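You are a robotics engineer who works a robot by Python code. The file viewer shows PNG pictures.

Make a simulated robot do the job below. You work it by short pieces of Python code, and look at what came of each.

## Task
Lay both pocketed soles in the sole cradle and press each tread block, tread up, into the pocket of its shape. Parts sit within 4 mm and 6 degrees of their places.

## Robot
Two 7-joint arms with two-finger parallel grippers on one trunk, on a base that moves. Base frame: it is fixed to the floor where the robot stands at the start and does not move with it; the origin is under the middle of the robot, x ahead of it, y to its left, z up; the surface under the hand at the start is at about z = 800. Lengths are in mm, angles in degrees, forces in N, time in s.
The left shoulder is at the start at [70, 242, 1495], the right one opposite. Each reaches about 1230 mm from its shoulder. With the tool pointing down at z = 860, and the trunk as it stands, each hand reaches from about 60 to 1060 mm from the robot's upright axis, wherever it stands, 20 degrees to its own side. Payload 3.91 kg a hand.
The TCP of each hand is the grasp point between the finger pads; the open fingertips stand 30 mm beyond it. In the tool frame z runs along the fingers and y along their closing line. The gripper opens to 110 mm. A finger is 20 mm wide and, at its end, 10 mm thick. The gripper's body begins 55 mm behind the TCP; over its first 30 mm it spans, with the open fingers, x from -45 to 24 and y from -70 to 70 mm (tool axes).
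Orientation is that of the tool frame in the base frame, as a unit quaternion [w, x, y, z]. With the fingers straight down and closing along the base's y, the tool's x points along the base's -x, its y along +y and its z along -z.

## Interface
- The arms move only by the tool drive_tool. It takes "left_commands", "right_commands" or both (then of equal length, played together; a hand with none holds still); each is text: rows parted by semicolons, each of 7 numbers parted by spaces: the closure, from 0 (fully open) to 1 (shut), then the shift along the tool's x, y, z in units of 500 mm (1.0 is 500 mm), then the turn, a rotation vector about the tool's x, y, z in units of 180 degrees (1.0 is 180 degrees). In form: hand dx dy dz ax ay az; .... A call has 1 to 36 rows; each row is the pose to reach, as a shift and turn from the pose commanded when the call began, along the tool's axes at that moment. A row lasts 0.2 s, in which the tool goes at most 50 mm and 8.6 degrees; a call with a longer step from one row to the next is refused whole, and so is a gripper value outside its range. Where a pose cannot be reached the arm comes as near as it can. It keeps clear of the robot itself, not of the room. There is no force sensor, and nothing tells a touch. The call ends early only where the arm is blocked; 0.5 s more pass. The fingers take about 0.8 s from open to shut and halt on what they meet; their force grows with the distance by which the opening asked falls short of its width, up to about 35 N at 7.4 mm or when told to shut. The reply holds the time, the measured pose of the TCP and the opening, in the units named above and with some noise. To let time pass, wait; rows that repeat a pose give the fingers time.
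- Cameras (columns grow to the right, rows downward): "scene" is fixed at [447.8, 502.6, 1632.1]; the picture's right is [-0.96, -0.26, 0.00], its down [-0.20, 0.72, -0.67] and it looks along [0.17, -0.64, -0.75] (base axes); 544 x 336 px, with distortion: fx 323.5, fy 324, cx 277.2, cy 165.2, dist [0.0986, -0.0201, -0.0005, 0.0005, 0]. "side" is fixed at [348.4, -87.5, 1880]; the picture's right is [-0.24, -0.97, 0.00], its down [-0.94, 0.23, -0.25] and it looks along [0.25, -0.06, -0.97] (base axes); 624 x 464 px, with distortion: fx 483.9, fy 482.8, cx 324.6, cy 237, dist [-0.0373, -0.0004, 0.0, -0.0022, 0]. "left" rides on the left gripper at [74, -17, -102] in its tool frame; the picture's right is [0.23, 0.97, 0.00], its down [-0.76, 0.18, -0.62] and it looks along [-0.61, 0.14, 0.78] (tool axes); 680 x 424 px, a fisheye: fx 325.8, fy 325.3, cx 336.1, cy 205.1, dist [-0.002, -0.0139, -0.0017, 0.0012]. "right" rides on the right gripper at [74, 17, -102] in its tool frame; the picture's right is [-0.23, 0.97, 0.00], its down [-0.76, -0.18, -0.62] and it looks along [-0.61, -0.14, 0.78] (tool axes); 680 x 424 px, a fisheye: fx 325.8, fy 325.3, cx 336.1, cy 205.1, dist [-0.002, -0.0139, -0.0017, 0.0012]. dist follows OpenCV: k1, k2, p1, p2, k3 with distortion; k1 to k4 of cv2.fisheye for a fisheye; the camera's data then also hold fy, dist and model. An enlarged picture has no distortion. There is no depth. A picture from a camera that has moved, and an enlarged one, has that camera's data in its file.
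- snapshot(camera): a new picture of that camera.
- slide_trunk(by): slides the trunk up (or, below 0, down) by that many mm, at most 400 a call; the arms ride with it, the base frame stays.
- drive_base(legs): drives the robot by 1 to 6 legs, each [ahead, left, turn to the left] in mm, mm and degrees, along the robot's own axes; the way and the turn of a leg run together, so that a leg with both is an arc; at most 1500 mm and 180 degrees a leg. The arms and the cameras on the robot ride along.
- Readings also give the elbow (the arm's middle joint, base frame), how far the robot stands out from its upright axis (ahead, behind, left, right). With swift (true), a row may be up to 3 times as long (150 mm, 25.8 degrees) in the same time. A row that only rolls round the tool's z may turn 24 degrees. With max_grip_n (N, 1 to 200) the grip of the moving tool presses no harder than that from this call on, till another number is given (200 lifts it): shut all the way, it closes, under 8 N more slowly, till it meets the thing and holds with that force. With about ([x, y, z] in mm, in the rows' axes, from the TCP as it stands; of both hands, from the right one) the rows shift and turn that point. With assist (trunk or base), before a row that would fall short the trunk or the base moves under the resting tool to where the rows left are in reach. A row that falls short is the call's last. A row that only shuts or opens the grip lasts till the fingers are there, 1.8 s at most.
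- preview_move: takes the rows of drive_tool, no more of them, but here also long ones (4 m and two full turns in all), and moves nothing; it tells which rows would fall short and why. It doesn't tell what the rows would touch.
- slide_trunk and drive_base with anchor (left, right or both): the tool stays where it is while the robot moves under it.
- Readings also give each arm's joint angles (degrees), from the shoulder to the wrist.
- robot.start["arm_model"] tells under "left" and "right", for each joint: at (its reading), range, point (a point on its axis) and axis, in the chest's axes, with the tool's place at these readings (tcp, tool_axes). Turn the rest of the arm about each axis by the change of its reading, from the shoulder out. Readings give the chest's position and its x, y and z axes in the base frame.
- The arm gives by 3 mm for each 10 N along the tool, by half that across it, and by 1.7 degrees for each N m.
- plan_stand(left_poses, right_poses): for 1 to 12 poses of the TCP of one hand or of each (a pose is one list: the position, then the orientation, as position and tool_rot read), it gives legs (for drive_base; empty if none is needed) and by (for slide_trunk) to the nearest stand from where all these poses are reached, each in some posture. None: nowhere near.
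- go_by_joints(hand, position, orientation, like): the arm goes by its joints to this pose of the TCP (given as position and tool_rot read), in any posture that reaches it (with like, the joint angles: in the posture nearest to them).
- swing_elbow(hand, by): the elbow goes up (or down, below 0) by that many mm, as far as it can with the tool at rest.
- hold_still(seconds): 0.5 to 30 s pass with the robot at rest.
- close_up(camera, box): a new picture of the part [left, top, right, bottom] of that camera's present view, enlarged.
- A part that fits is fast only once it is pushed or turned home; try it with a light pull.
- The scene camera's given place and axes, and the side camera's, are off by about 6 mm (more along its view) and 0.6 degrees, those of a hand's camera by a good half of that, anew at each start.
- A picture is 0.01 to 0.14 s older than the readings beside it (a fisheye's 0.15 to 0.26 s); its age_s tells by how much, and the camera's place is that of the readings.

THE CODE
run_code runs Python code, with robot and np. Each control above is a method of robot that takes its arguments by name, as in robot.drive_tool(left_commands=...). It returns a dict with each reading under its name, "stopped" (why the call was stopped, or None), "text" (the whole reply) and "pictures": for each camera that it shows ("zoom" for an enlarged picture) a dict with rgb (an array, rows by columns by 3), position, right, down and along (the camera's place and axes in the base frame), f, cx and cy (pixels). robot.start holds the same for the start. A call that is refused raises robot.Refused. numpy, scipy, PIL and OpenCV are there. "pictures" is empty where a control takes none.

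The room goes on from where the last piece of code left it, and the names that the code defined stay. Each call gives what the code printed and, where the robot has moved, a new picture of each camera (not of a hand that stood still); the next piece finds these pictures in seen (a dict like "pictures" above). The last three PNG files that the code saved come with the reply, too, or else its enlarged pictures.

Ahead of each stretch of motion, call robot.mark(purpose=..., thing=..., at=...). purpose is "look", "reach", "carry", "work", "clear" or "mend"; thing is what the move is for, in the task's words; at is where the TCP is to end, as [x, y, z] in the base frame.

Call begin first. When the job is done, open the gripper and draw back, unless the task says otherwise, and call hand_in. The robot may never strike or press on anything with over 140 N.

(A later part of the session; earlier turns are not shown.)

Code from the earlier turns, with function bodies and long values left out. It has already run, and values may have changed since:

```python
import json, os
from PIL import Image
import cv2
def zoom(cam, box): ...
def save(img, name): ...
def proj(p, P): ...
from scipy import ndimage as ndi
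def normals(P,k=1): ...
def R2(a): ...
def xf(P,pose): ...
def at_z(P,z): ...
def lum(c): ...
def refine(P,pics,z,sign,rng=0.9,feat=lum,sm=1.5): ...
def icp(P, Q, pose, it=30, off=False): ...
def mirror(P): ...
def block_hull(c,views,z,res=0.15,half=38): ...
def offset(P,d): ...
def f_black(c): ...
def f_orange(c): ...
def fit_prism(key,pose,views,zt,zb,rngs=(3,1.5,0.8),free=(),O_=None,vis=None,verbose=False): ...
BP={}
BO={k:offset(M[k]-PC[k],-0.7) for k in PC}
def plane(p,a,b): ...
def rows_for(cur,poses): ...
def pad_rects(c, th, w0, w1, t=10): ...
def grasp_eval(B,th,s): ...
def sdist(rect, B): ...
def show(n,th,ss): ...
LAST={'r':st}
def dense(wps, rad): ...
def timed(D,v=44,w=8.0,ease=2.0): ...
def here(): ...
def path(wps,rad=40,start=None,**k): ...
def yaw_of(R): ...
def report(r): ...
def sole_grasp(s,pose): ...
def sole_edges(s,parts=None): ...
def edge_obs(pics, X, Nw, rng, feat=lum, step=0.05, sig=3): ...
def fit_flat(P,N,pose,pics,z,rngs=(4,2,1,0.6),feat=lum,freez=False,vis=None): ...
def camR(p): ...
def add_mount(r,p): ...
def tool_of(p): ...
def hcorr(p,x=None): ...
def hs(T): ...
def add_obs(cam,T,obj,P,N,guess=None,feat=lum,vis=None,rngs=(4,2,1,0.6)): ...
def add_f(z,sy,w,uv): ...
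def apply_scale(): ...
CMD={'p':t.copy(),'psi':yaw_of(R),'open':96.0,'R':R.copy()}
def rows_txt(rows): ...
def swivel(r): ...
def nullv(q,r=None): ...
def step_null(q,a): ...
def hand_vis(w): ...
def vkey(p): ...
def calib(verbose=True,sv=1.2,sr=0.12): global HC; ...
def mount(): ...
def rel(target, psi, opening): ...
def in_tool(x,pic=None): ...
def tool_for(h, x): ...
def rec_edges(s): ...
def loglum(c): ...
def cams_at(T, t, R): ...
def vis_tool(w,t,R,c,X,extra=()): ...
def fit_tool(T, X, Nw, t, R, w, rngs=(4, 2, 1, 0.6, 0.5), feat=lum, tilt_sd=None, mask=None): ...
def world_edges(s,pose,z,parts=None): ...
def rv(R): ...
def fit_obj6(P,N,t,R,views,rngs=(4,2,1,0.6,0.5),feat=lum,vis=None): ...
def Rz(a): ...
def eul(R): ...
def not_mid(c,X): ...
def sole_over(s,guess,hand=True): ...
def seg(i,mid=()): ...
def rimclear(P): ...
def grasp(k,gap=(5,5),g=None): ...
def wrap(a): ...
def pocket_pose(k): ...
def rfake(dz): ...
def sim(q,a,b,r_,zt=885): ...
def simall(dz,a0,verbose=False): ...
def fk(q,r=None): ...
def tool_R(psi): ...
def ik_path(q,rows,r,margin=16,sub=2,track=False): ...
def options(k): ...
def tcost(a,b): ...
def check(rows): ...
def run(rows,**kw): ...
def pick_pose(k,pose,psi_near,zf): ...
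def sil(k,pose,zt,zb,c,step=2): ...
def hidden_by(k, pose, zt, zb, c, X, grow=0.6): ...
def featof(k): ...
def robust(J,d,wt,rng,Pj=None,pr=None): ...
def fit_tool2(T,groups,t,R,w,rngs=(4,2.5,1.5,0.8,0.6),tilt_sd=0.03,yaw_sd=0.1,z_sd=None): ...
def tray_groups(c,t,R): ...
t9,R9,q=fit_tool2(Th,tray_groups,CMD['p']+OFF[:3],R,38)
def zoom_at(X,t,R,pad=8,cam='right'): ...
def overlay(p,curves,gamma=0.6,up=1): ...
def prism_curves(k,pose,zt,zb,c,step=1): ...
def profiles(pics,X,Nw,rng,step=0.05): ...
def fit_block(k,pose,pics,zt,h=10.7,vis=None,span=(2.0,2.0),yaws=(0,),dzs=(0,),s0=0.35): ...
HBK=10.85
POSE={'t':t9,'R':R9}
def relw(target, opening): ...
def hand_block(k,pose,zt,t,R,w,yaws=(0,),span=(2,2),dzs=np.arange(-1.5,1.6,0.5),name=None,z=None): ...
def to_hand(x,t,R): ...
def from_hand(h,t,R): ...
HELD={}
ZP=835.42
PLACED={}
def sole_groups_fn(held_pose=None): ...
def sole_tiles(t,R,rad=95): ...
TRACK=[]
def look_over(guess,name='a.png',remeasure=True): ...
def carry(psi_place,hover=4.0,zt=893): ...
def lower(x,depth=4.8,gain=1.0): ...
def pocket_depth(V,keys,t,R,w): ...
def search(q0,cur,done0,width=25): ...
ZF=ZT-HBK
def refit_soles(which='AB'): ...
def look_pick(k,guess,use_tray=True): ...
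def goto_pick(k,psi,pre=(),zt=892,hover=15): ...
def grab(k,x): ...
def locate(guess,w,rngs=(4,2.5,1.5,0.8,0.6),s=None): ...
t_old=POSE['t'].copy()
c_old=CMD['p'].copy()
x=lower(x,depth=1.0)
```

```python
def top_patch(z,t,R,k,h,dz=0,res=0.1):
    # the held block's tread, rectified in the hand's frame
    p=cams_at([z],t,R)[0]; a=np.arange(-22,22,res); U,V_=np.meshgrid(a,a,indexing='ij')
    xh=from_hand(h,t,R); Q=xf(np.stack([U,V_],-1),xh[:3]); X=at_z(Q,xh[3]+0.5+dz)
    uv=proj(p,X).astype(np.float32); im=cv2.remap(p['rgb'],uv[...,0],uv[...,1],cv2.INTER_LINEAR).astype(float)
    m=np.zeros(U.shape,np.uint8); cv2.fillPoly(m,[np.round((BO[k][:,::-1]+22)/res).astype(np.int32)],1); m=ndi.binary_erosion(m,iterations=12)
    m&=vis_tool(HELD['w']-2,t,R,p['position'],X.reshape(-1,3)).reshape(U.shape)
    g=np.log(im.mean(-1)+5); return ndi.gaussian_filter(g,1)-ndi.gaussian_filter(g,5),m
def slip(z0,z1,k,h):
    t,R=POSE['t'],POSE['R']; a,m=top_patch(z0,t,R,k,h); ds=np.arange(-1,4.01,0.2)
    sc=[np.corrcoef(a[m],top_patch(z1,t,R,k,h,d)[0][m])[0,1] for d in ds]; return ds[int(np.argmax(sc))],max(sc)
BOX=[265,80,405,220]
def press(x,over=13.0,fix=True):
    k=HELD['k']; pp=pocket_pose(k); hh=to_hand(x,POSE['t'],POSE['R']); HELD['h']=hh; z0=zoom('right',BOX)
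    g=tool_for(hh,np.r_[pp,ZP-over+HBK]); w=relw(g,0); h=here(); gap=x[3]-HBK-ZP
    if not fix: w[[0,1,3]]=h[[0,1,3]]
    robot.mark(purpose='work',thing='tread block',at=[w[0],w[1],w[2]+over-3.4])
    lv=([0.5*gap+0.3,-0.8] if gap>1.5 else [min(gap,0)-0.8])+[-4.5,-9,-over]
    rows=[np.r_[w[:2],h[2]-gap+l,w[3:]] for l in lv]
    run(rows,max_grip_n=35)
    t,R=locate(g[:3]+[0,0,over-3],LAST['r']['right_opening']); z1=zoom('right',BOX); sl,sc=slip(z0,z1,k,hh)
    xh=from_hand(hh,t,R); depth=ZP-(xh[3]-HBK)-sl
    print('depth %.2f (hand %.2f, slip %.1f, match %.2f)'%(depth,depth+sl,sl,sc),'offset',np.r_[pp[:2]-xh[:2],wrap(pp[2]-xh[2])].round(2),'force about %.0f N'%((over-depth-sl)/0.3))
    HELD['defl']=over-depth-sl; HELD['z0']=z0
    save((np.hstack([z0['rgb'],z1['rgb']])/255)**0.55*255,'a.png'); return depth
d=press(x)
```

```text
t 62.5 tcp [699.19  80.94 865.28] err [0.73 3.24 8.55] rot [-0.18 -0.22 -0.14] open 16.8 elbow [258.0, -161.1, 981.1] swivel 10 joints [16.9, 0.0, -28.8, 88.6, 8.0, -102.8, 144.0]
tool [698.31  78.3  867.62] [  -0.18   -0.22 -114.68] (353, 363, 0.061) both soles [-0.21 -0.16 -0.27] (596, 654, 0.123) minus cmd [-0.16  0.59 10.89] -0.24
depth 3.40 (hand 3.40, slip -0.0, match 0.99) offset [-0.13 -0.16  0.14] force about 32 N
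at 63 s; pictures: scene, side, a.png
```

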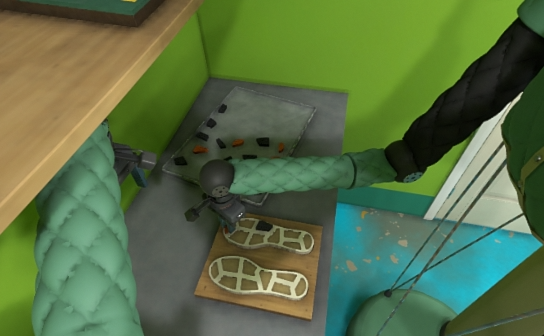

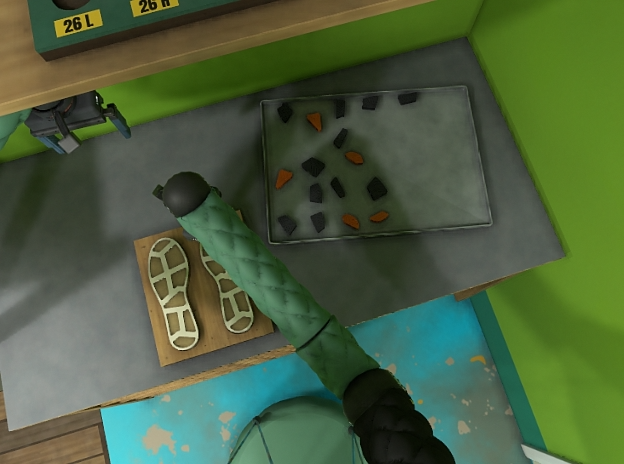

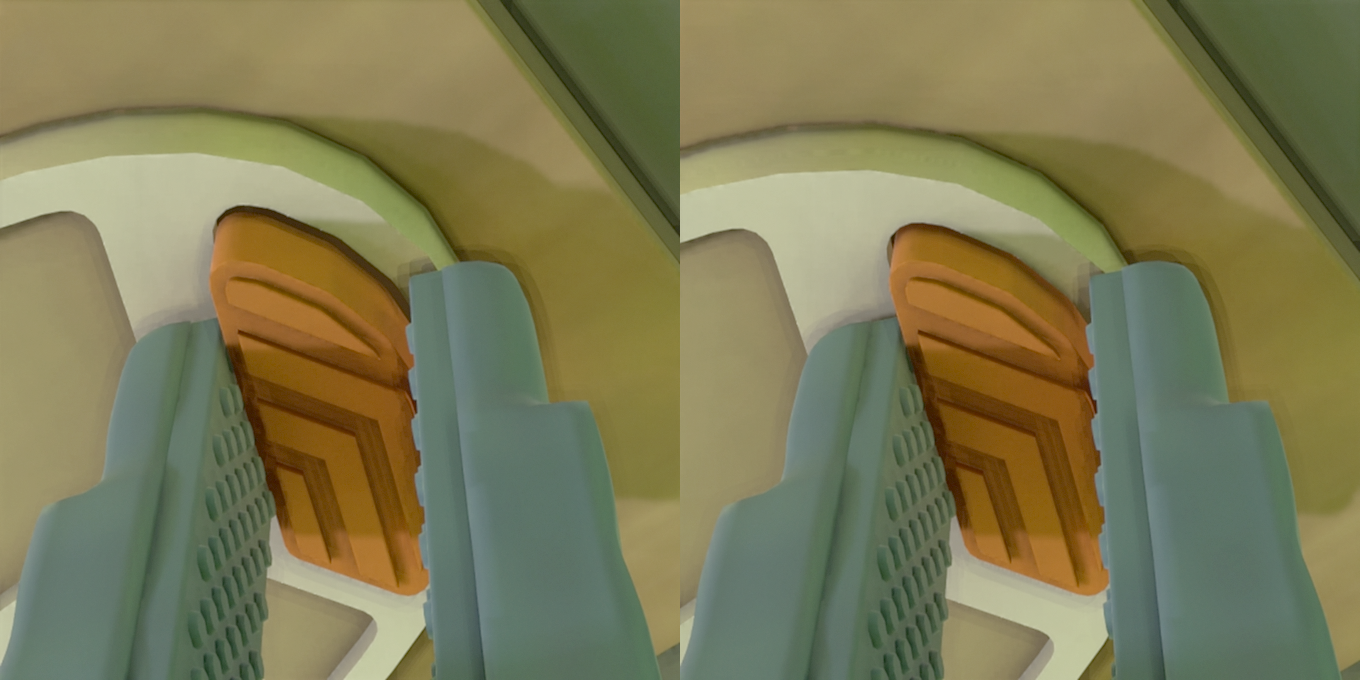

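```python
def release(extra=7.0):
    k=HELD['k']; h=here(); u=h+[0,0,HELD['defl']-0.6,0,0]; o=u.copy(); o[4]=grasp(k,(0,0))[2]+extra
    robot.mark(purpose='clear',thing='tread block',at=[h[0],h[1],u[2]])
    run([u,o]); PLACED[k]=pocket_pose(k); HELD.clear()
release()
PLAN=search(LAST['r']['right_joint angles'],np.r_[CMD['p'],CMD['psi']],set(PLACED),50)
k,p0,p1,_=PLAN[0]; x=goto_pick(k,p0); refit_soles('A')
```

```text
t 63.4 tcp [699.51  81.24 863.85] err [ 1.04  3.54 -1.88] rot [-0.15  0.03 -0.08] open 24.6 elbow [256.2, -160.2, 977.3] swivel 10 joints [16.8, 0.0, -28.6, 89.0, 8.0, -103.1, 143.9]
cost 9.5 [(('A', 'notch'), -31, 85, -442), (('A', 'big'), 45, -1, -460), (('B', 'trap'), 3, 8, -480), (('B', 'toe'), -77, 122, -508), (('A', 'fore'), 66, 83, -500), (('B', 'fore'), 33, 4, -459), (('B', 'notch'), -44, 102, -336), (('B', 'big'), 10, 6, -560), (('A', 'thin'), 15, 183, -510), (('A', 'rect'), 5, -77, -530), (('B', 'heel'), -144, 73, -436), (('B', 'thin'), -42, 4, -460), (('A', 'heel'), 49, -66, -576), (('B', 'rect'), -17, 0, -463), (('A', 'tri'), 56, 184, -449), (('B', 'tri'), 89, 3, -463)]
predicted elbow y min -428, z max 1181, end [ 443. -412. 1179.] j7 42..150
t 67.5 tcp [ 931.88 -345.68  853.89] err [-0.32  3.22 -2.66] rot [-0.24  0.    0.06] open 42.1 elbow [430.4, -390.0, 1139.2] swivel 47 joints [42.4, 24.8, -33.6, 51.5, 39.2, -83.1, 38.7]
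tool [ 930.88 -345.72  857.25] [ -0.24   0.   -31.16] minus cmd [-1.32  3.17  0.7 ] yaw diff -0.40 0.519 [0.324, 0.384, 0.48, 0.517, 0.519, 0.478, 0.443, 0.429, 0.421, 0.42, 0.392, 0.35, 0.316]
sole A [591.24  71.14 835.41] [0.19 0.15 4.  ] (1526, 1842, 0.113) change [ 0.04  0.08 -0.08]
at 68 s; pictures: scene, right, side, a.png
```

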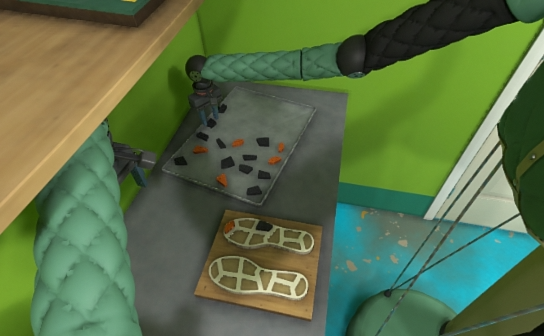

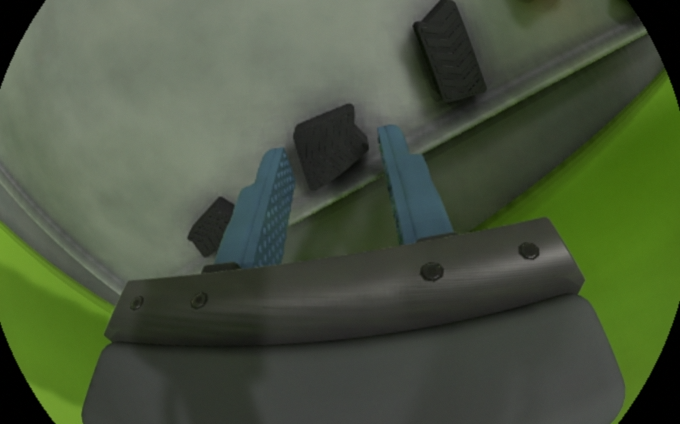

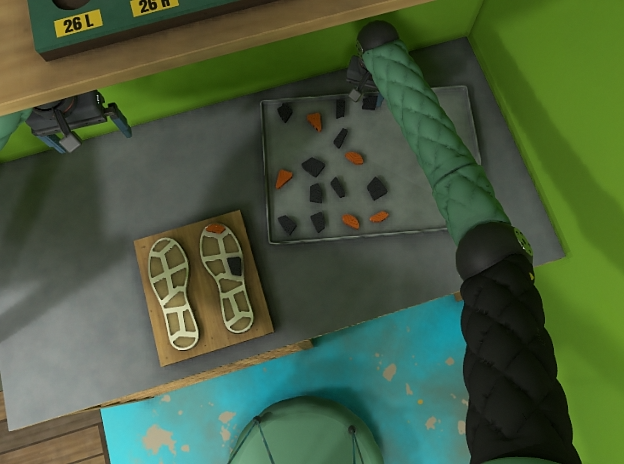

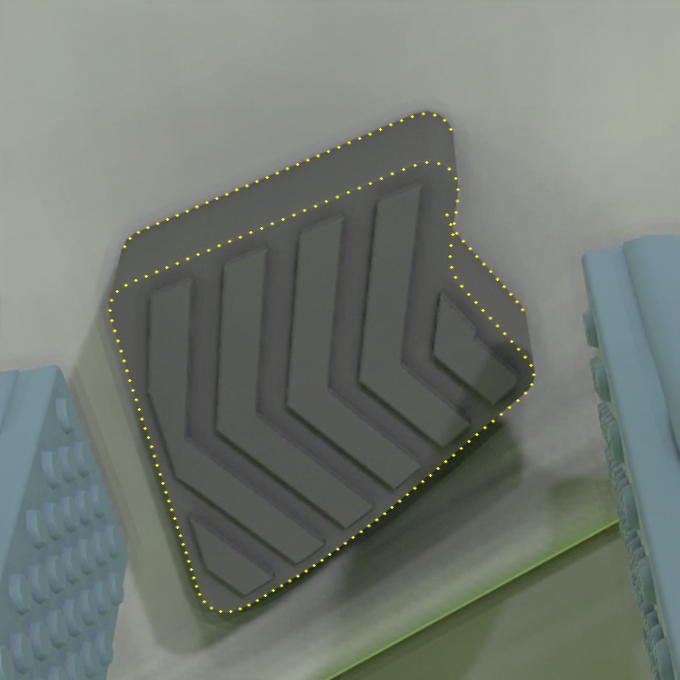

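```python
def offs_at(p,psi):
    # smooth model of (true - commanded) from the moves so far
    def F(p,ps): 
        a=np.radians(ps); return np.r_[1,(p[0]-700)/200,(p[1]+50)/200,0.5*np.cos(a),0.5*np.sin(a)]
    D=[(c,ps,t-c) for c,ps,t,_,_ in TRACK+EXTRA if abs((t-c)[2])<2.0]
    X=np.array([F(c,ps) for c,ps,_ in D]); Y=np.array([e for _,_,e in D]); C=np.array([c[:2] for c,_,_ in D])
    K=X@X.T+0.4*np.exp(-((C[:,None]-C)**2).sum(-1)/(2*120**2))+0.35*np.eye(len(X))
    kk=X@F(p,psi)+0.4*np.exp(-((C-p[:2])**2).sum(-1)/(2*120**2))
    return np.r_[kk@np.linalg.solve(K,Y),0]
EXTRA=[(np.array([886.37,-127.81,857.88]),31,t9,None,None)]
def carry(psi_place,hover=4.0,zt=893):
    k=HELD['k']; pp=pocket_pose(k); g=tool_for(HELD['h'],np.r_[pp,ZP+hover+HBK]); g[3]=psi_place+wrap(g[3]-psi_place)
    w=np.r_[g-offs_at(g,g[3]),0]; h=here()
    robot.mark(purpose='carry',thing='tread block',at=[w[0],w[1],w[2]-hover-3.4])
    up=[h[0],h[1],zt-8,h[3],0]; ov=[w[0],w[1],zt+4,w[3],0]
    rows=path([up,ov,w+[0,0,3,0,0]],rad=[22,14])
    run(np.vstack([rows,w]))
    return look_over(g[:3])
def goto_pick(k,psi,zt=892,hover=15):
    g,op=pick_pose(k,BP[k],psi,ZF); g[2]+=hover; w=np.r_[g-offs_at(g,g[3]),op]; h=here()
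    robot.mark(purpose='reach',thing='tread block',at=[w[0],w[1],w[2]-hover])
    run(path([[h[0],h[1],zt+4,h[3],h[4]],[w[0],w[1],zt-10,w[3],op],w],rad=[16,18]))
    return look_pick(k,g[:3])
grab(k,x); os.rename('a.png','b.png'); x=carry(p1)
```

```text
t 69.0 tcp [ 933.47 -348.43  838.01] err [ 1.23  3.03 -2.54] rot [-0.08 -0.29  0.04] open 34.2 elbow [433.3, -381.4, 1138.5] swivel 46 joints [42.5, 24.1, -33.5, 49.1, 38.9, -81.1, 38.0]
('A', 'notch') width 35.6 opening 34.2 in hand [  1.83  -2.23 -80.33 -24.75] vs plan [-0.05  0.25  0.15  0.  ] tips above block bottom 5.60 0.555 [0.354, 0.398, 0.474, 0.533, 0.555, 0.545, 0.492, 0.44, 0.402]
predicted elbow y min -420, z max 1140, end [ 375. -352. 1074.] j7 -19..39
t 73.8 tcp [609.64  90.62 871.67] err [ 0.66  0.45 -3.87] rot [ 0.14  0.16 -0.14] open 34.2 elbow [370.7, -358.1, 1075.7] swivel 53 joints [35.0, 22.8, -68.9, 99.9, 40.1, -92.1, -18.2]
tool [608.58  91.42 874.77] [ 0.13  0.12 84.2 ] (692, 702, 0.06) both soles [ 0.02  0.   -0.03] (698, 839, 0.066) minus cmd [-0.41  1.24 -0.77] -0.13
in hand change [-0.14  0.06  0.    0.  ] 0.547 [0.499, 0.536, 0.547, 0.535, 0.483]
to pocket [ 0.06 -1.4   0.13] bottom above sole 3.75
at 74 s; pictures: scene, right, side, b.png, a.png
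```

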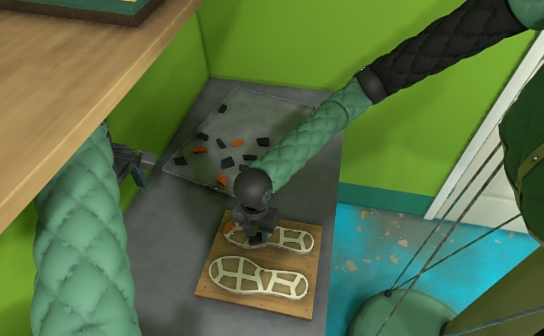

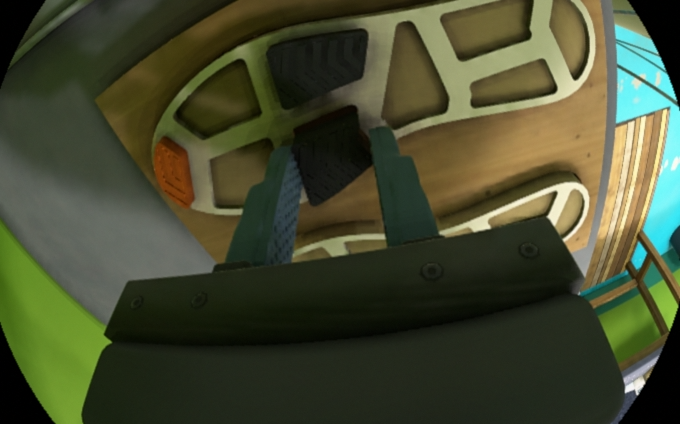

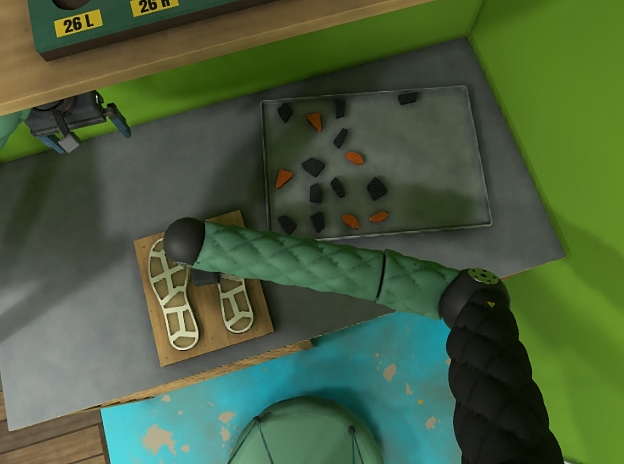

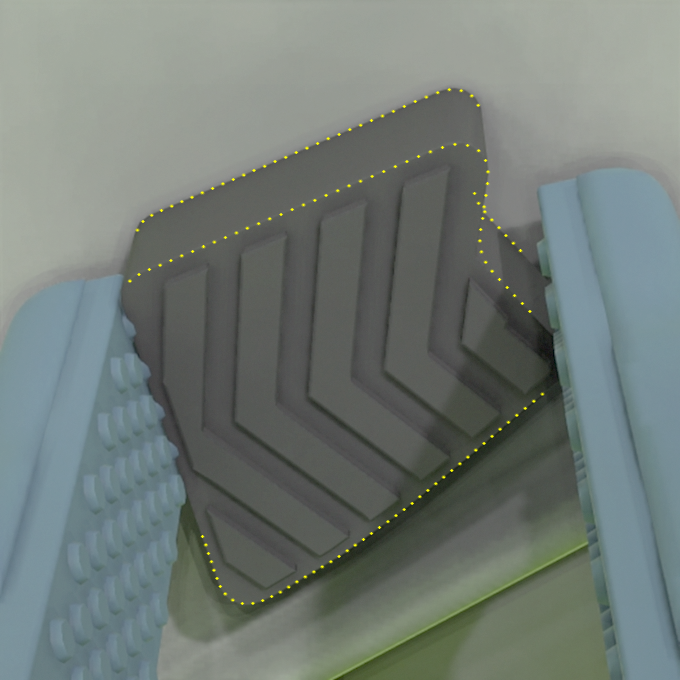

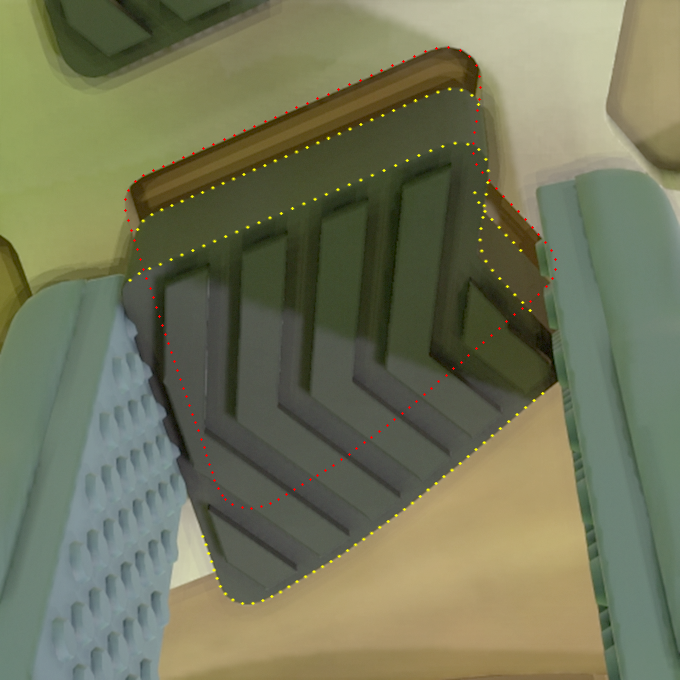

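```python
def misfit(x):
    # worst overlap measure: largest outward shift of the outline, mm (the play is about 0.65)
    k=HELD['k']; pp=pocket_pose(k); N=normals(BO[k],2)@R2(pp[2]).T
    return float(((xf(BO[k],x[:3])-xf(BO[k],pp))*N).sum(1).max())
def seat(x):
    x=lower(x,depth=0.7); m=misfit(x); gap=x[3]-HBK-ZP; print('misfit %.2f'%m)
    if m>0.6 and not (gap>0.8 and m<1.0): print('NOT PRESSED'); return x,None
    os.rename('a.png','b.png')
    return x,press(x)
x,d=seat(x)
```

```text
t 74.4 tcp [611.37  89.88 869.37] err [ 2.33  1.11 -1.72] rot [ 0.17  0.04 -0.28] open 34.2 elbow [373.4, -360.3, 1073.5] swivel 53 joints [34.9, 22.9, -68.9, 99.7, 40.0, -91.7, -18.4]
tool [608.66  88.27 873.05] [ 0.17  0.05 84.16] (673, 684, 0.05) both soles [-0.01  0.   -0.  ] (674, 758, 0.052) minus cmd [-0.38 -0.51  1.96] -0.31
in hand change [ 0.03 -0.08  0.    0.  ] 0.535 [0.489, 0.524, 0.535, 0.521, 0.461]
to pocket [-0.11  1.73  0.17] bottom above sole 2.03
misfit 1.76
NOT PRESSED
at 74 s; pictures: scene, side, a.png
```

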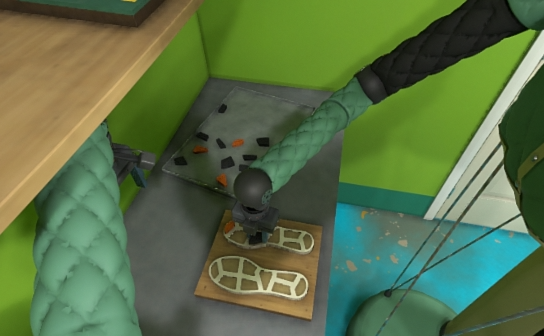

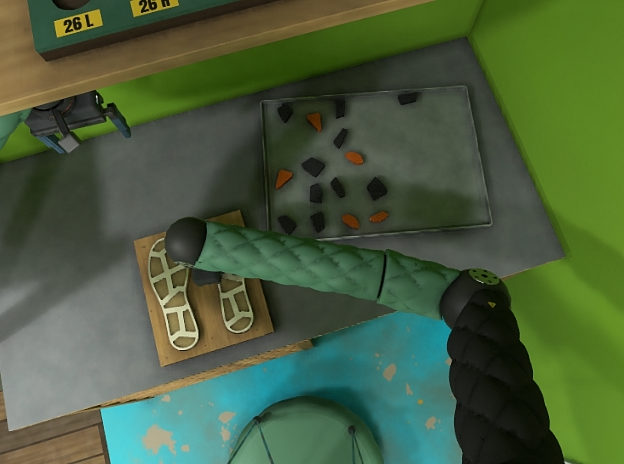

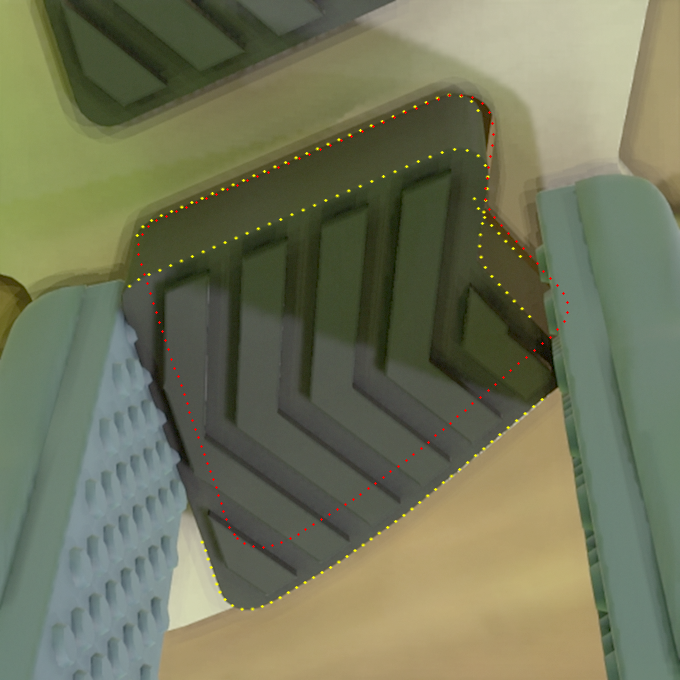

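```python
t_old=POSE['t'].copy(); c_old=CMD['p'].copy()
x,d=seat(x)
```

```text
t 75.1 tcp [611.4   90.82 864.69] err [ 2.46  0.32 -3.67] rot [ 0.12 -0.17  0.08] open 34.2 elbow [374.1, -356.1, 1076.6] swivel 53 joints [34.9, 22.8, -69.2, 99.3, 39.8, -91.4, -18.9]
tool [608.46  89.54 868.72] [ 0.12 -0.15 84.7 ] (657, 677, 0.059) both soles [-0.01  0.    0.01] (654, 718, 0.063) minus cmd [-0.48 -0.96  0.36] 0.06
in hand change [ 0.23 -0.17 -0.15 -0.5 ] 0.495 [0.476, 0.495, 0.491, 0.465, 0.419]
to pocket [-0.08  0.22 -0.22] bottom above sole -2.80
misfit 0.28
t 76.1 tcp [610.19  91.51 865.79] err [1.34 0.78 7.63] rot [ 0.29 -0.16  0.04] open 34.2 elbow [372.9, -354.7, 1074.1] swivel 53 joints [34.8, 22.6, -69.1, 99.0, 39.8, -91.2, -18.8]
tool [608.35  89.6  867.84] [ 0.28 -0.18 84.66] (659, 688, 0.059) both soles [ 0.01 -0.02 -0.  ] (698, 729, 0.068) minus cmd [-0.5  -1.13  9.68] 0.24
depth 3.68 (hand 3.68, slip -0.0, match 0.97) offset [ 0.03  0.17 -0.18] force about 31 N
at 76 s; pictures: scene, right, side, b.png, a.png
```

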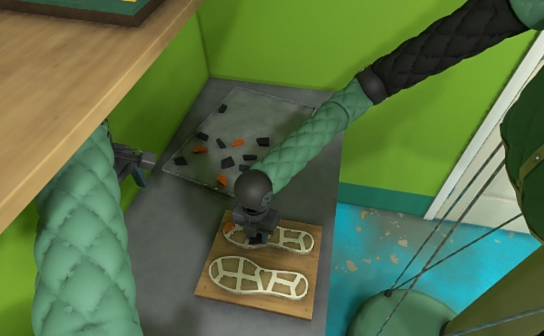

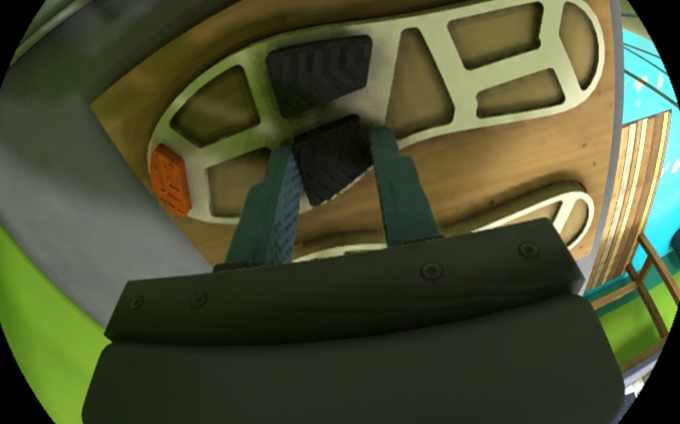

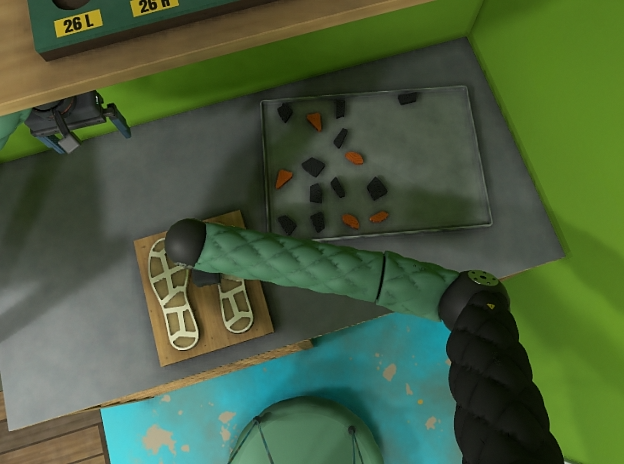

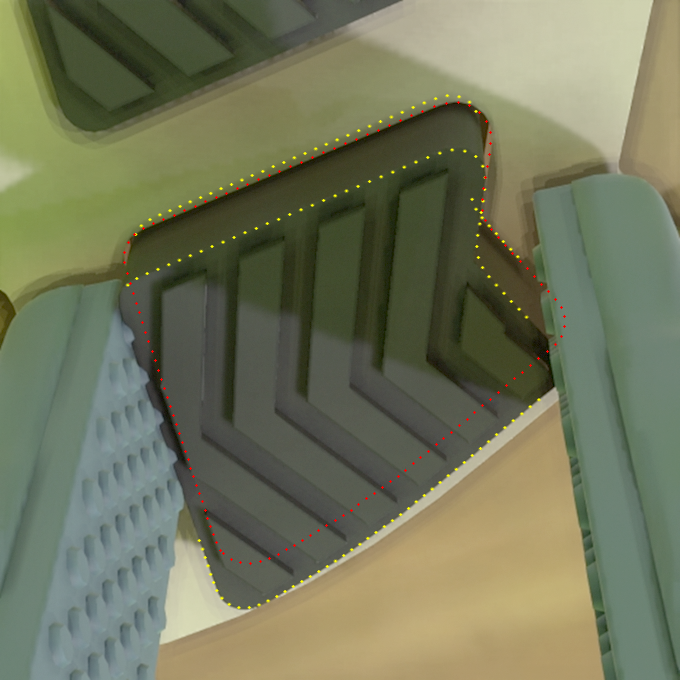

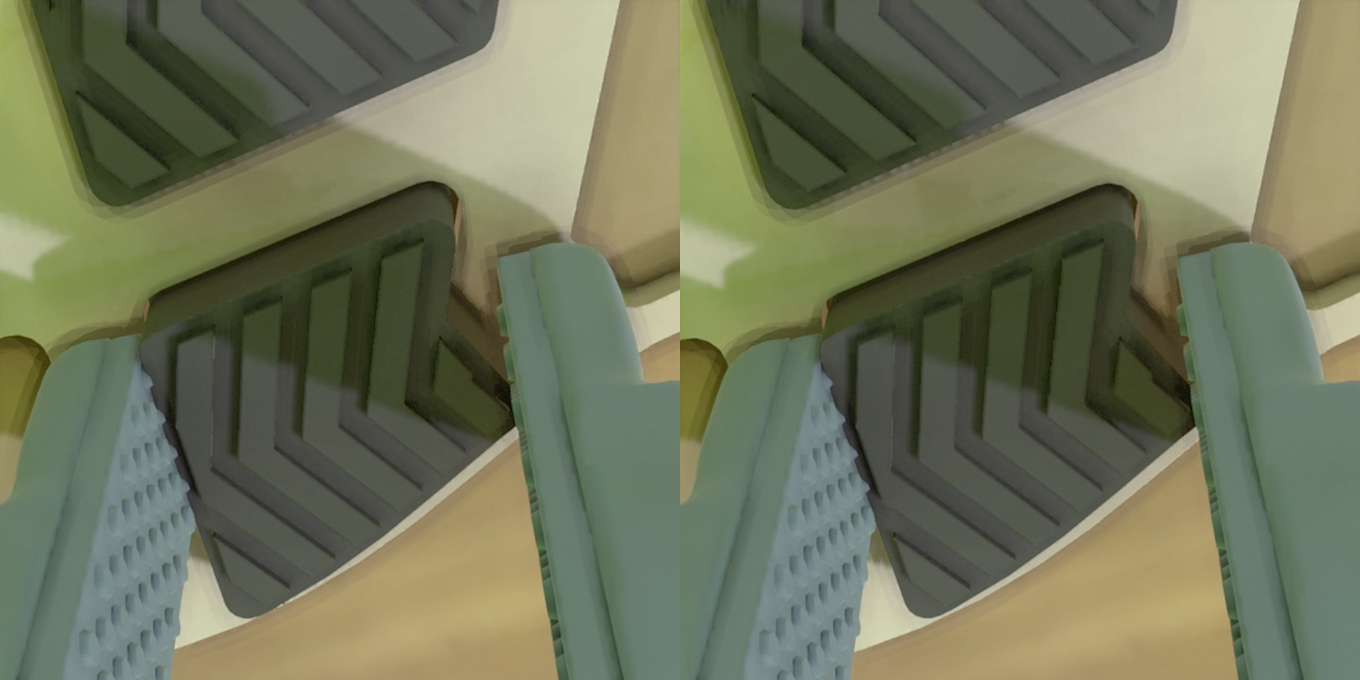

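```python
release()
k=('A','big'); x=goto_pick(k,45); refit_soles('A')
```

```text
t 77.0 tcp [611.65  91.1  864.69] err [ 2.8   0.37 -2.18] rot [-0.28 -0.16  0.08] open 41.7 elbow [371.8, -355.1, 1072.6] swivel 53 joints [34.9, 22.6, -69.2, 99.2, 39.5, -91.6, -18.5]
predicted elbow y min -442, z max 1125, end [ 371. -436. 1121.] j7 -18..-9
t 80.3 tcp [ 798.55 -178.79  855.17] err [ 0.87 -0.74 -0.95] rot [ 0.05 -0.24  0.05] open 48.2 elbow [367.2, -440.9, 1118.7] swivel 58 joints [35.9, 32.0, -51.7, 81.3, 46.4, -84.9, -9.9]
tool [ 796.26 -178.63  856.75] [ 0.05 -0.24 45.18] minus cmd [-1.42 -0.57  0.63] yaw diff 0.00 0.573 [0.354, 0.385, 0.434, 0.522, 0.568, 0.573, 0.544, 0.46, 0.413, 0.379, 0.328, 0.295, 0.252]
sole A [591.08  71.48 835.39] [0.22 0.16 3.77] (1340, 1634, 0.113) change [-0.16  0.34 -0.23]
at 80 s; pictures: scene, right, side, a.png
```

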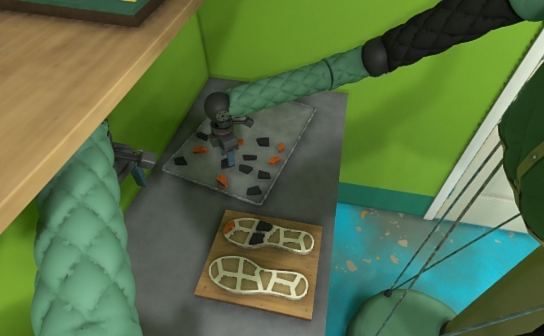

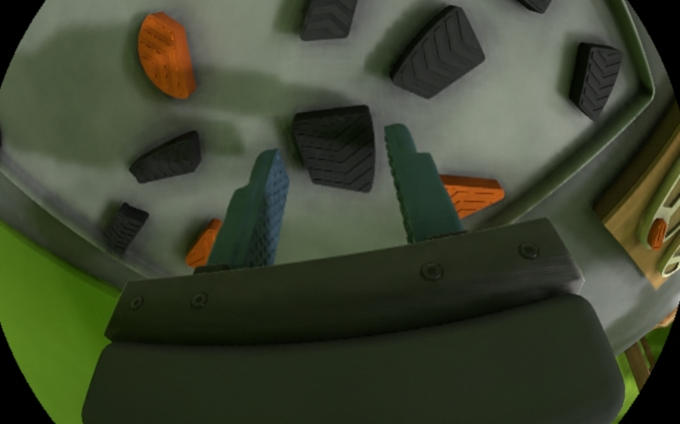

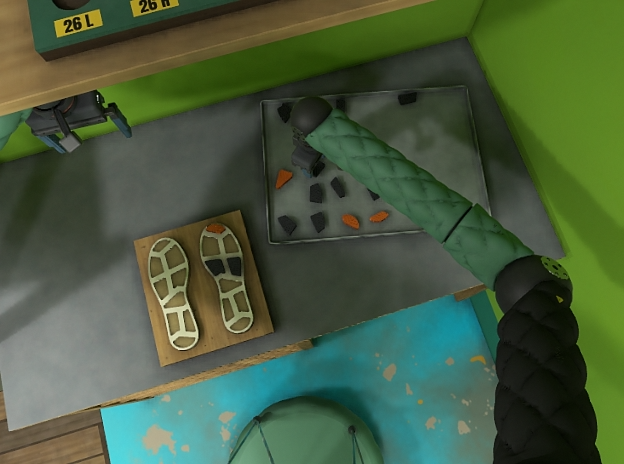

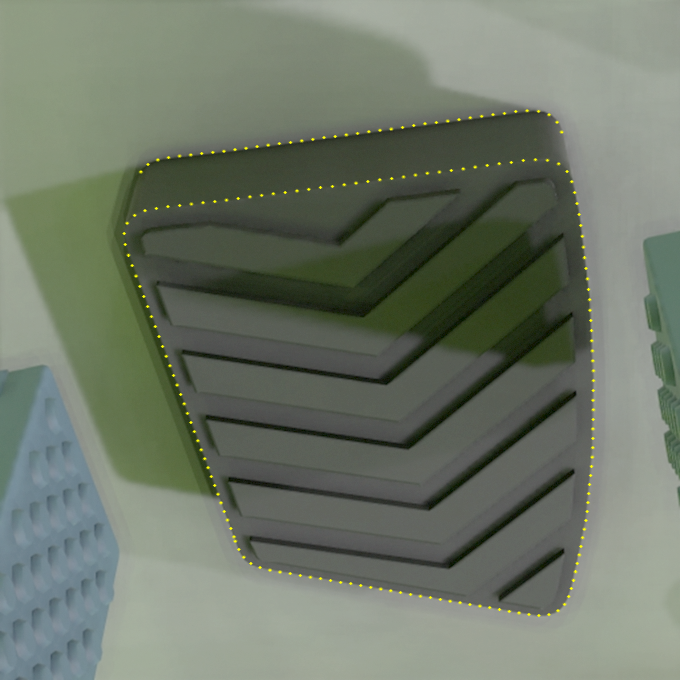

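```python
def carry(psi_place,hover=4.0,zt=893):
    k=HELD['k']; pp=pocket_pose(k); g=tool_for(HELD['h'],np.r_[pp,ZP+hover+HBK]); g[3]=psi_place+wrap(g[3]-psi_place)
    w=np.r_[g-offs_at(g,g[3]),0]; h=here()
    robot.mark(purpose='carry',thing='tread block',at=[w[0],w[1],w[2]-hover-3.4])
    up=[h[0],h[1],zt-8,h[3],0]; ov=[w[0],w[1],zt+8,w[3],0]
    rows=path([up,ov,w+[0,0,12,0,0]],rad=[22,12],ease=2.5)
    run(np.vstack([rows,w+[0,0,7,0,0],w+[0,0,3,0,0],w]))
    return look_over(g[:3])
grab(k,x); x=carry(-1); t_old=POSE['t'].copy()
r=robot.hold_still(seconds=0.6); LAST['r']=r; LAST['pic']=robot.snapshot(camera='right')['pictures']['right']
x=look_over(POSE['t']); print('drift',(POSE['t']-t_old).round(2))
```

```text
t 82.0 tcp [ 799.35 -175.39  838.83] err [ 1.46  0.71 -1.78] rot [ 0.19 -0.03  0.16] open 36.9 elbow [367.6, -438.2, 1114.6] swivel 59 joints [35.7, 31.2, -51.9, 79.5, 46.0, -83.8, -10.5]
('A', 'big') width 38.1 opening 36.9 in hand [  2.61  -0.24   4.5  -24.75] vs plan [-0.86 -1.1  -0.4   0.  ] tips above block bottom 5.60 0.54 [0.33, 0.362, 0.395, 0.49, 0.54, 0.538, 0.484, 0.388, 0.348]
predicted elbow y min -443, z max 1122, end [ 353. -303. 1043.] j7 -10..57
t 85.9 tcp [657.71  96.29 873.09] err [-0.07  0.87 -1.99] rot [-0.42 -0.07  0.34] open 36.9 elbow [323.1, -283.0, 1024.0] swivel 36 joints [25.9, 14.0, -51.3, 93.9, 28.3, -99.2, 51.6]
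tool [656.99  96.42 874.79] [-0.39 -0.08 -0.42] (190, 194, 0.063) both soles [ 0.   -0.14 -0.15] (711, 749, 0.097) minus cmd [-0.78  1.01 -0.29] 0.31
in hand change [ 0.02 -0.19  0.4   0.  ] 0.525 [0.457, 0.498, 0.525, 0.505, 0.484]
to pocket [ 0.07 -0.63 -0.71] bottom above sole 3.77
tool [656.75  95.58 874.91] [-0.4  -0.06 -0.42] (195, 196, 0.065) both soles [ 0.02 -0.13 -0.16] (706, 755, 0.099) minus cmd [-1.03  0.17 -0.17] 0.31
in hand change [ 0.02 -0.22  0.4   0.  ] 0.523 [0.451, 0.498, 0.523, 0.519, 0.494]
to pocket [ 0.31  0.24 -0.71] bottom above sole 3.89
drift [-0.25 -0.84  0.12]
at 86 s; pictures: scene, right, side, a.png
```

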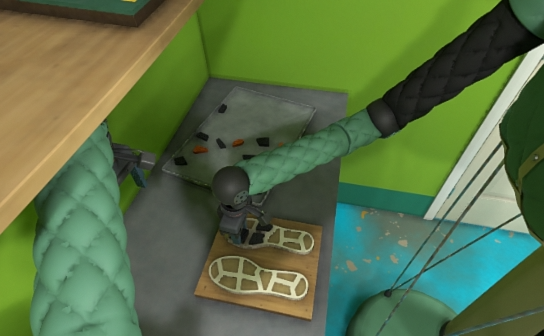

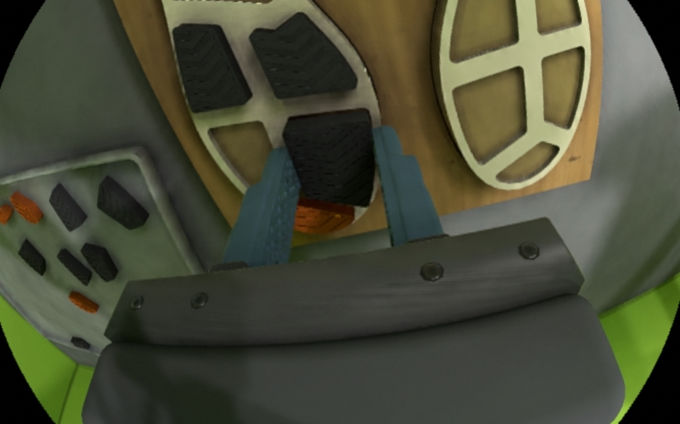

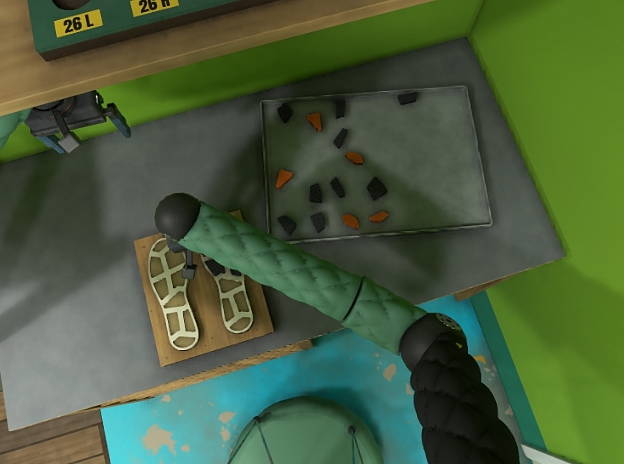

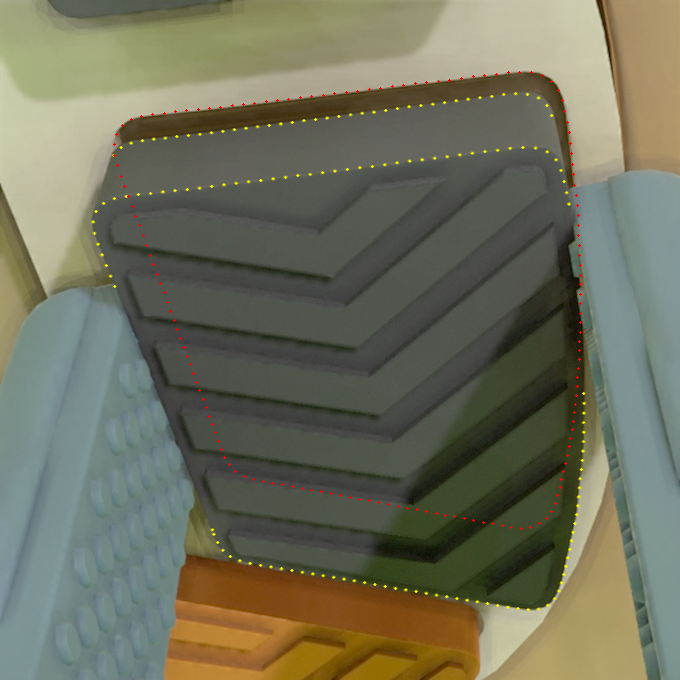

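```python
def carry(psi_place,hover=4.0,zt=893):
    k=HELD['k']; pp=pocket_pose(k); g=tool_for(HELD['h'],np.r_[pp,ZP+hover+HBK]); g[3]=psi_place+wrap(g[3]-psi_place)
    w=np.r_[g-offs_at(g,g[3]),0]; h=here()
    robot.mark(purpose='carry',thing='tread block',at=[w[0],w[1],w[2]-hover-3.4])
    up=[h[0],h[1],zt-8,h[3],0]; ov=[w[0],w[1],zt+8,w[3],0]
    rows=path([up,ov,w+[0,0,16,0,0]],rad=[22,10],ease=3)
    run(np.vstack([rows]+[w+[0,0,d,0,0] for d in (11,7,4,2,0.7,0)]))
    return look_over(g[:3])
x,d=seat(x)
```

```text
t 87.3 tcp [657.81  97.05 867.56] err [-0.29  1.36 -2.93] rot [-0.36 -0.05 -0.09] open 36.9 elbow [322.9, -280.9, 1018.5] swivel 35 joints [25.7, 13.7, -51.1, 93.3, 28.0, -98.9, 52.3]
tool [657.15  96.05 870.62] [-0.35 -0.05 -1.44] (171, 173, 0.071) both soles [-0.25 -0.26 -0.22] (633, 717, 0.073) minus cmd [-0.95  0.36  0.13] -0.0
in hand change [ 0.05  0.02 -0.1   0.  ] 0.495 [0.438, 0.482, 0.495, 0.478, 0.448]
to pocket [-0.13 -0.2   0.41] bottom above sole -0.40
misfit 0.30
t 88.2 tcp [658.87  97.68 864.99] err [0.9  2.21 7.11] rot [-0.24 -0.11 -0.33] open 36.9 elbow [319.8, -277.5, 1020.2] swivel 35 joints [25.7, 13.6, -51.1, 92.6, 28.0, -98.3, 51.8]
tool [656.99  95.84 867.48] [-0.24 -0.11 -1.35] (169, 180, 0.068) both soles [-0.1  -0.7   0.12] (572, 610, 0.054) minus cmd [-0.98  0.37  9.6 ] -0.33
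depth 3.54 (hand 3.54, slip -0.0, match 0.97) offset [0.03 0.   0.32] force about 32 N
at 88 s; pictures: scene, right, side, b.png, a.png
```

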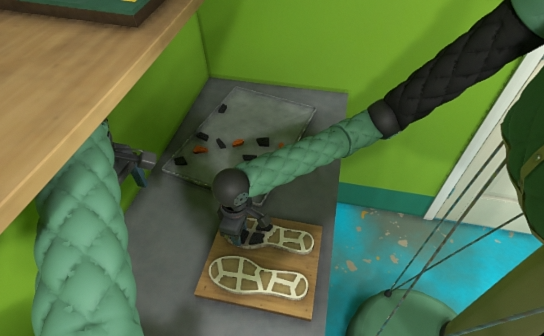

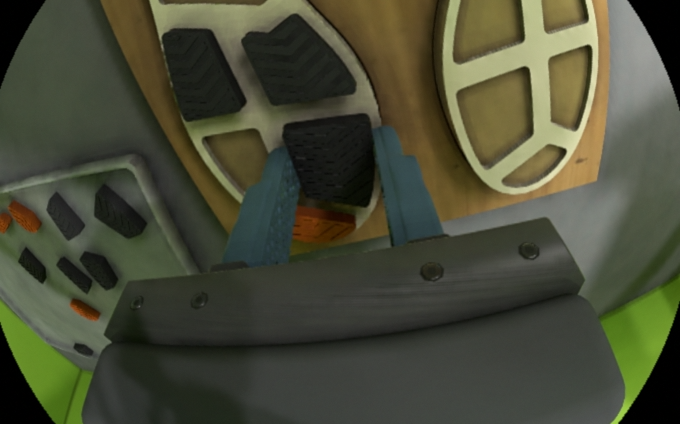

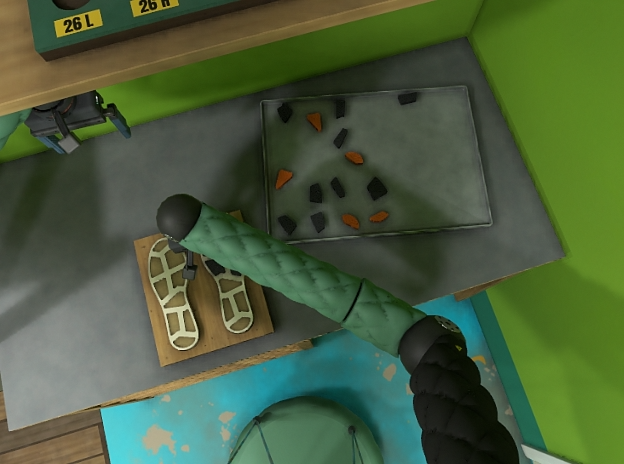

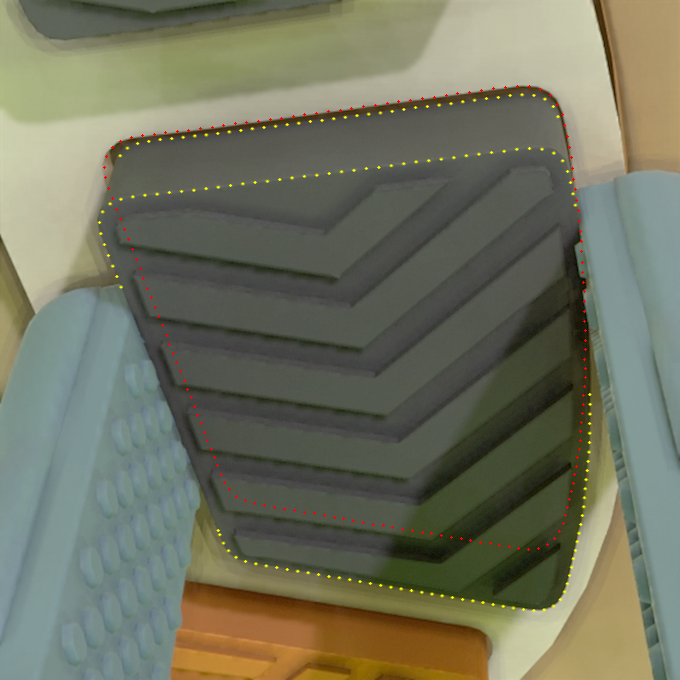

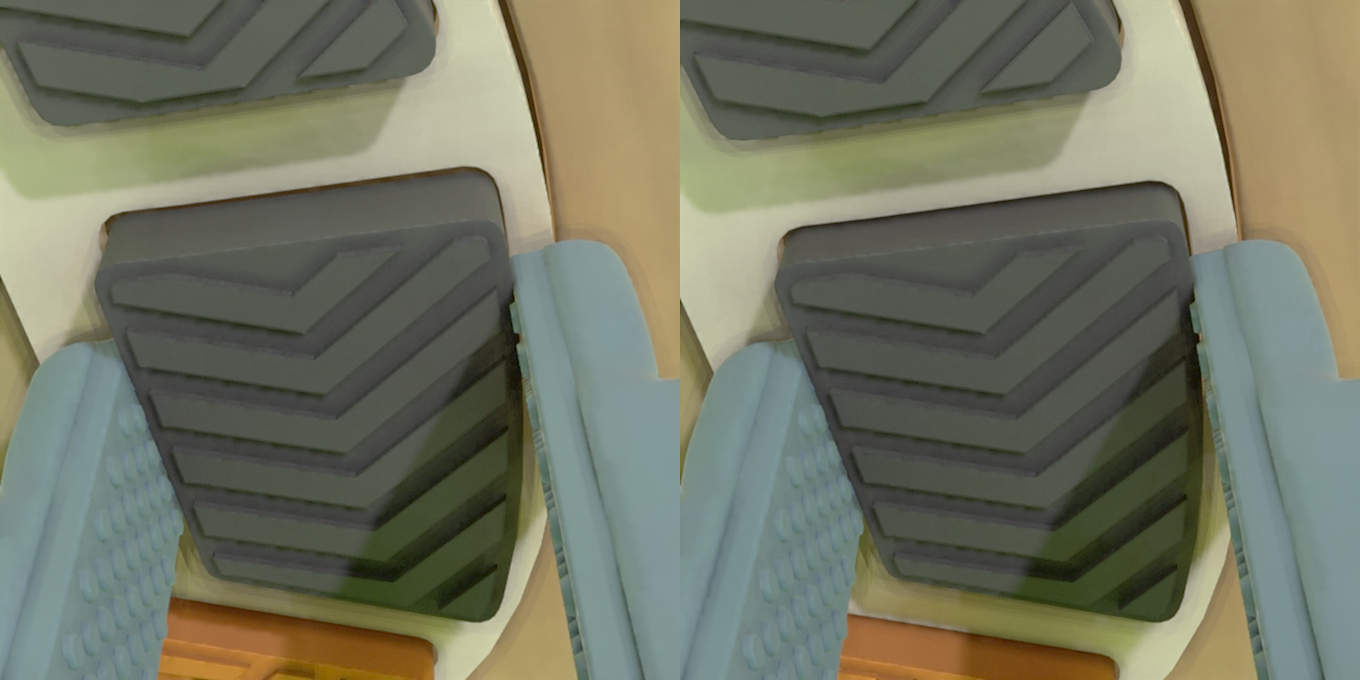

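```python
def fetch(k,p0,p1,refit='A'):
    x=goto_pick(k,p0); ia=np.array(Image.open('a.png')); refit_soles(refit)
    e=POSE['t']-CMD['p']-offs_at(CMD['p'],CMD['psi'])[:3]
    assert abs(e[2])<1.6 and np.linalg.norm(e[:2])<3.5 and abs(x[2]-BP[k][2])<2.6,('check the fit',e)
    grab(k,x); ib=np.array(Image.open('a.png'))
    save(np.hstack([cv2.resize(ia,(420,420),interpolation=cv2.INTER_AREA),cv2.resize(ib,(420,420),interpolation=cv2.INTER_AREA)]),'b.png')
    tip=-30-HELD['h'][3]+HBK
    assert 4.4<tip<7.2 and abs(HELD['w']-grasp(k,(0,0))[2]+1.2)<1.5,('check the grip',tip)
    return carry(p1)
release()
x=fetch(('B','trap'),3,8,'AB')
```

```text
t 89.2 tcp [660.32  95.76 864.63] err [ 2.35  0.29 -2.12] rot [-0.24  0.09 -0.26] open 44.8 elbow [318.4, -279.6, 1017.9] swivel 35 joints [25.6, 13.7, -51.0, 92.9, 28.0, -98.4, 51.9]
predicted elbow y min -471, z max 1088, end [ 276. -469. 1085.] j7 40..55
t 92.1 tcp [ 666.82 -150.41  853.01] err [ 0.64  1.7  -3.22] rot [-0.23 -0.14 -0.18] open 38.2 elbow [261.8, -455.1, 1063.6] swivel 51 joints [20.9, 33.5, -43.0, 99.0, 37.8, -91.4, 37.9]
tool [ 665.37 -150.99  856.25] [-0.23 -0.14  2.41] minus cmd [-0.81  1.12  0.02] yaw diff 0.10 0.517 [0.322, 0.328, 0.361, 0.392, 0.447, 0.494, 0.517, 0.514, 0.482, 0.413, 0.416, 0.412, 0.389]
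sole A [591.41  71.38 835.5 ] [0.19 0.   3.82] (1179, 1426, 0.108) change [ 0.33 -0.1   0.05]
sole B [583.88 192.77 835.39] [0.32 0.25 2.63] (1774, 2143, 0.109) change [ 0.05 -0.01  0.01]
t 93.6 tcp [ 667.09 -152.5   837.77] err [ 0.64  0.57 -3.46] rot [-0.1  -0.06  0.06] open 26.4 elbow [260.3, -454.5, 1061.9] swivel 51 joints [20.6, 33.2, -43.4, 97.4, 37.4, -90.1, 36.8]
('B', 'trap') width 27.9 opening 26.4 in hand [ -1.72  -0.09  -5.49 -23.75] vs plan [ 0.28  0.   -0.25  1.  ] tips above block bottom 4.60 0.552 [0.33, 0.354, 0.366, 0.397, 0.492, 0.538, 0.552, 0.531, 0.457]
predicted elbow y min -457, z max 1068, end [ 370. -231. 1042.] j7 37..59
t 98.3 tcp [595.74 216.56 871.5 ] err [ 0.44  0.9  -2.71] rot [-0.34 -0.07  0.01] open 26.4 elbow [323.1, -205.9, 1008.5] swivel 31 joints [25.7, 6.2, -58.3, 92.5, 24.8, -100.4, 51.5]
tool [594.35 216.26 872.62] [-0.34 -0.07  8.07] (373, 383, 0.054) both soles [ 0.22 -0.2  -0.77] (496, 576, 0.107) minus cmd [-0.95  0.61 -1.6 ] -0.05
in hand change [ 0.   -0.13 -0.05  0.  ] 0.523 [0.45, 0.506, 0.523, 0.504, 0.492]
to pocket [ 0.07 -0.6   0.1 ] bottom above sole 2.60
at 98 s; pictures: scene, right, side, b.png, a.png
```

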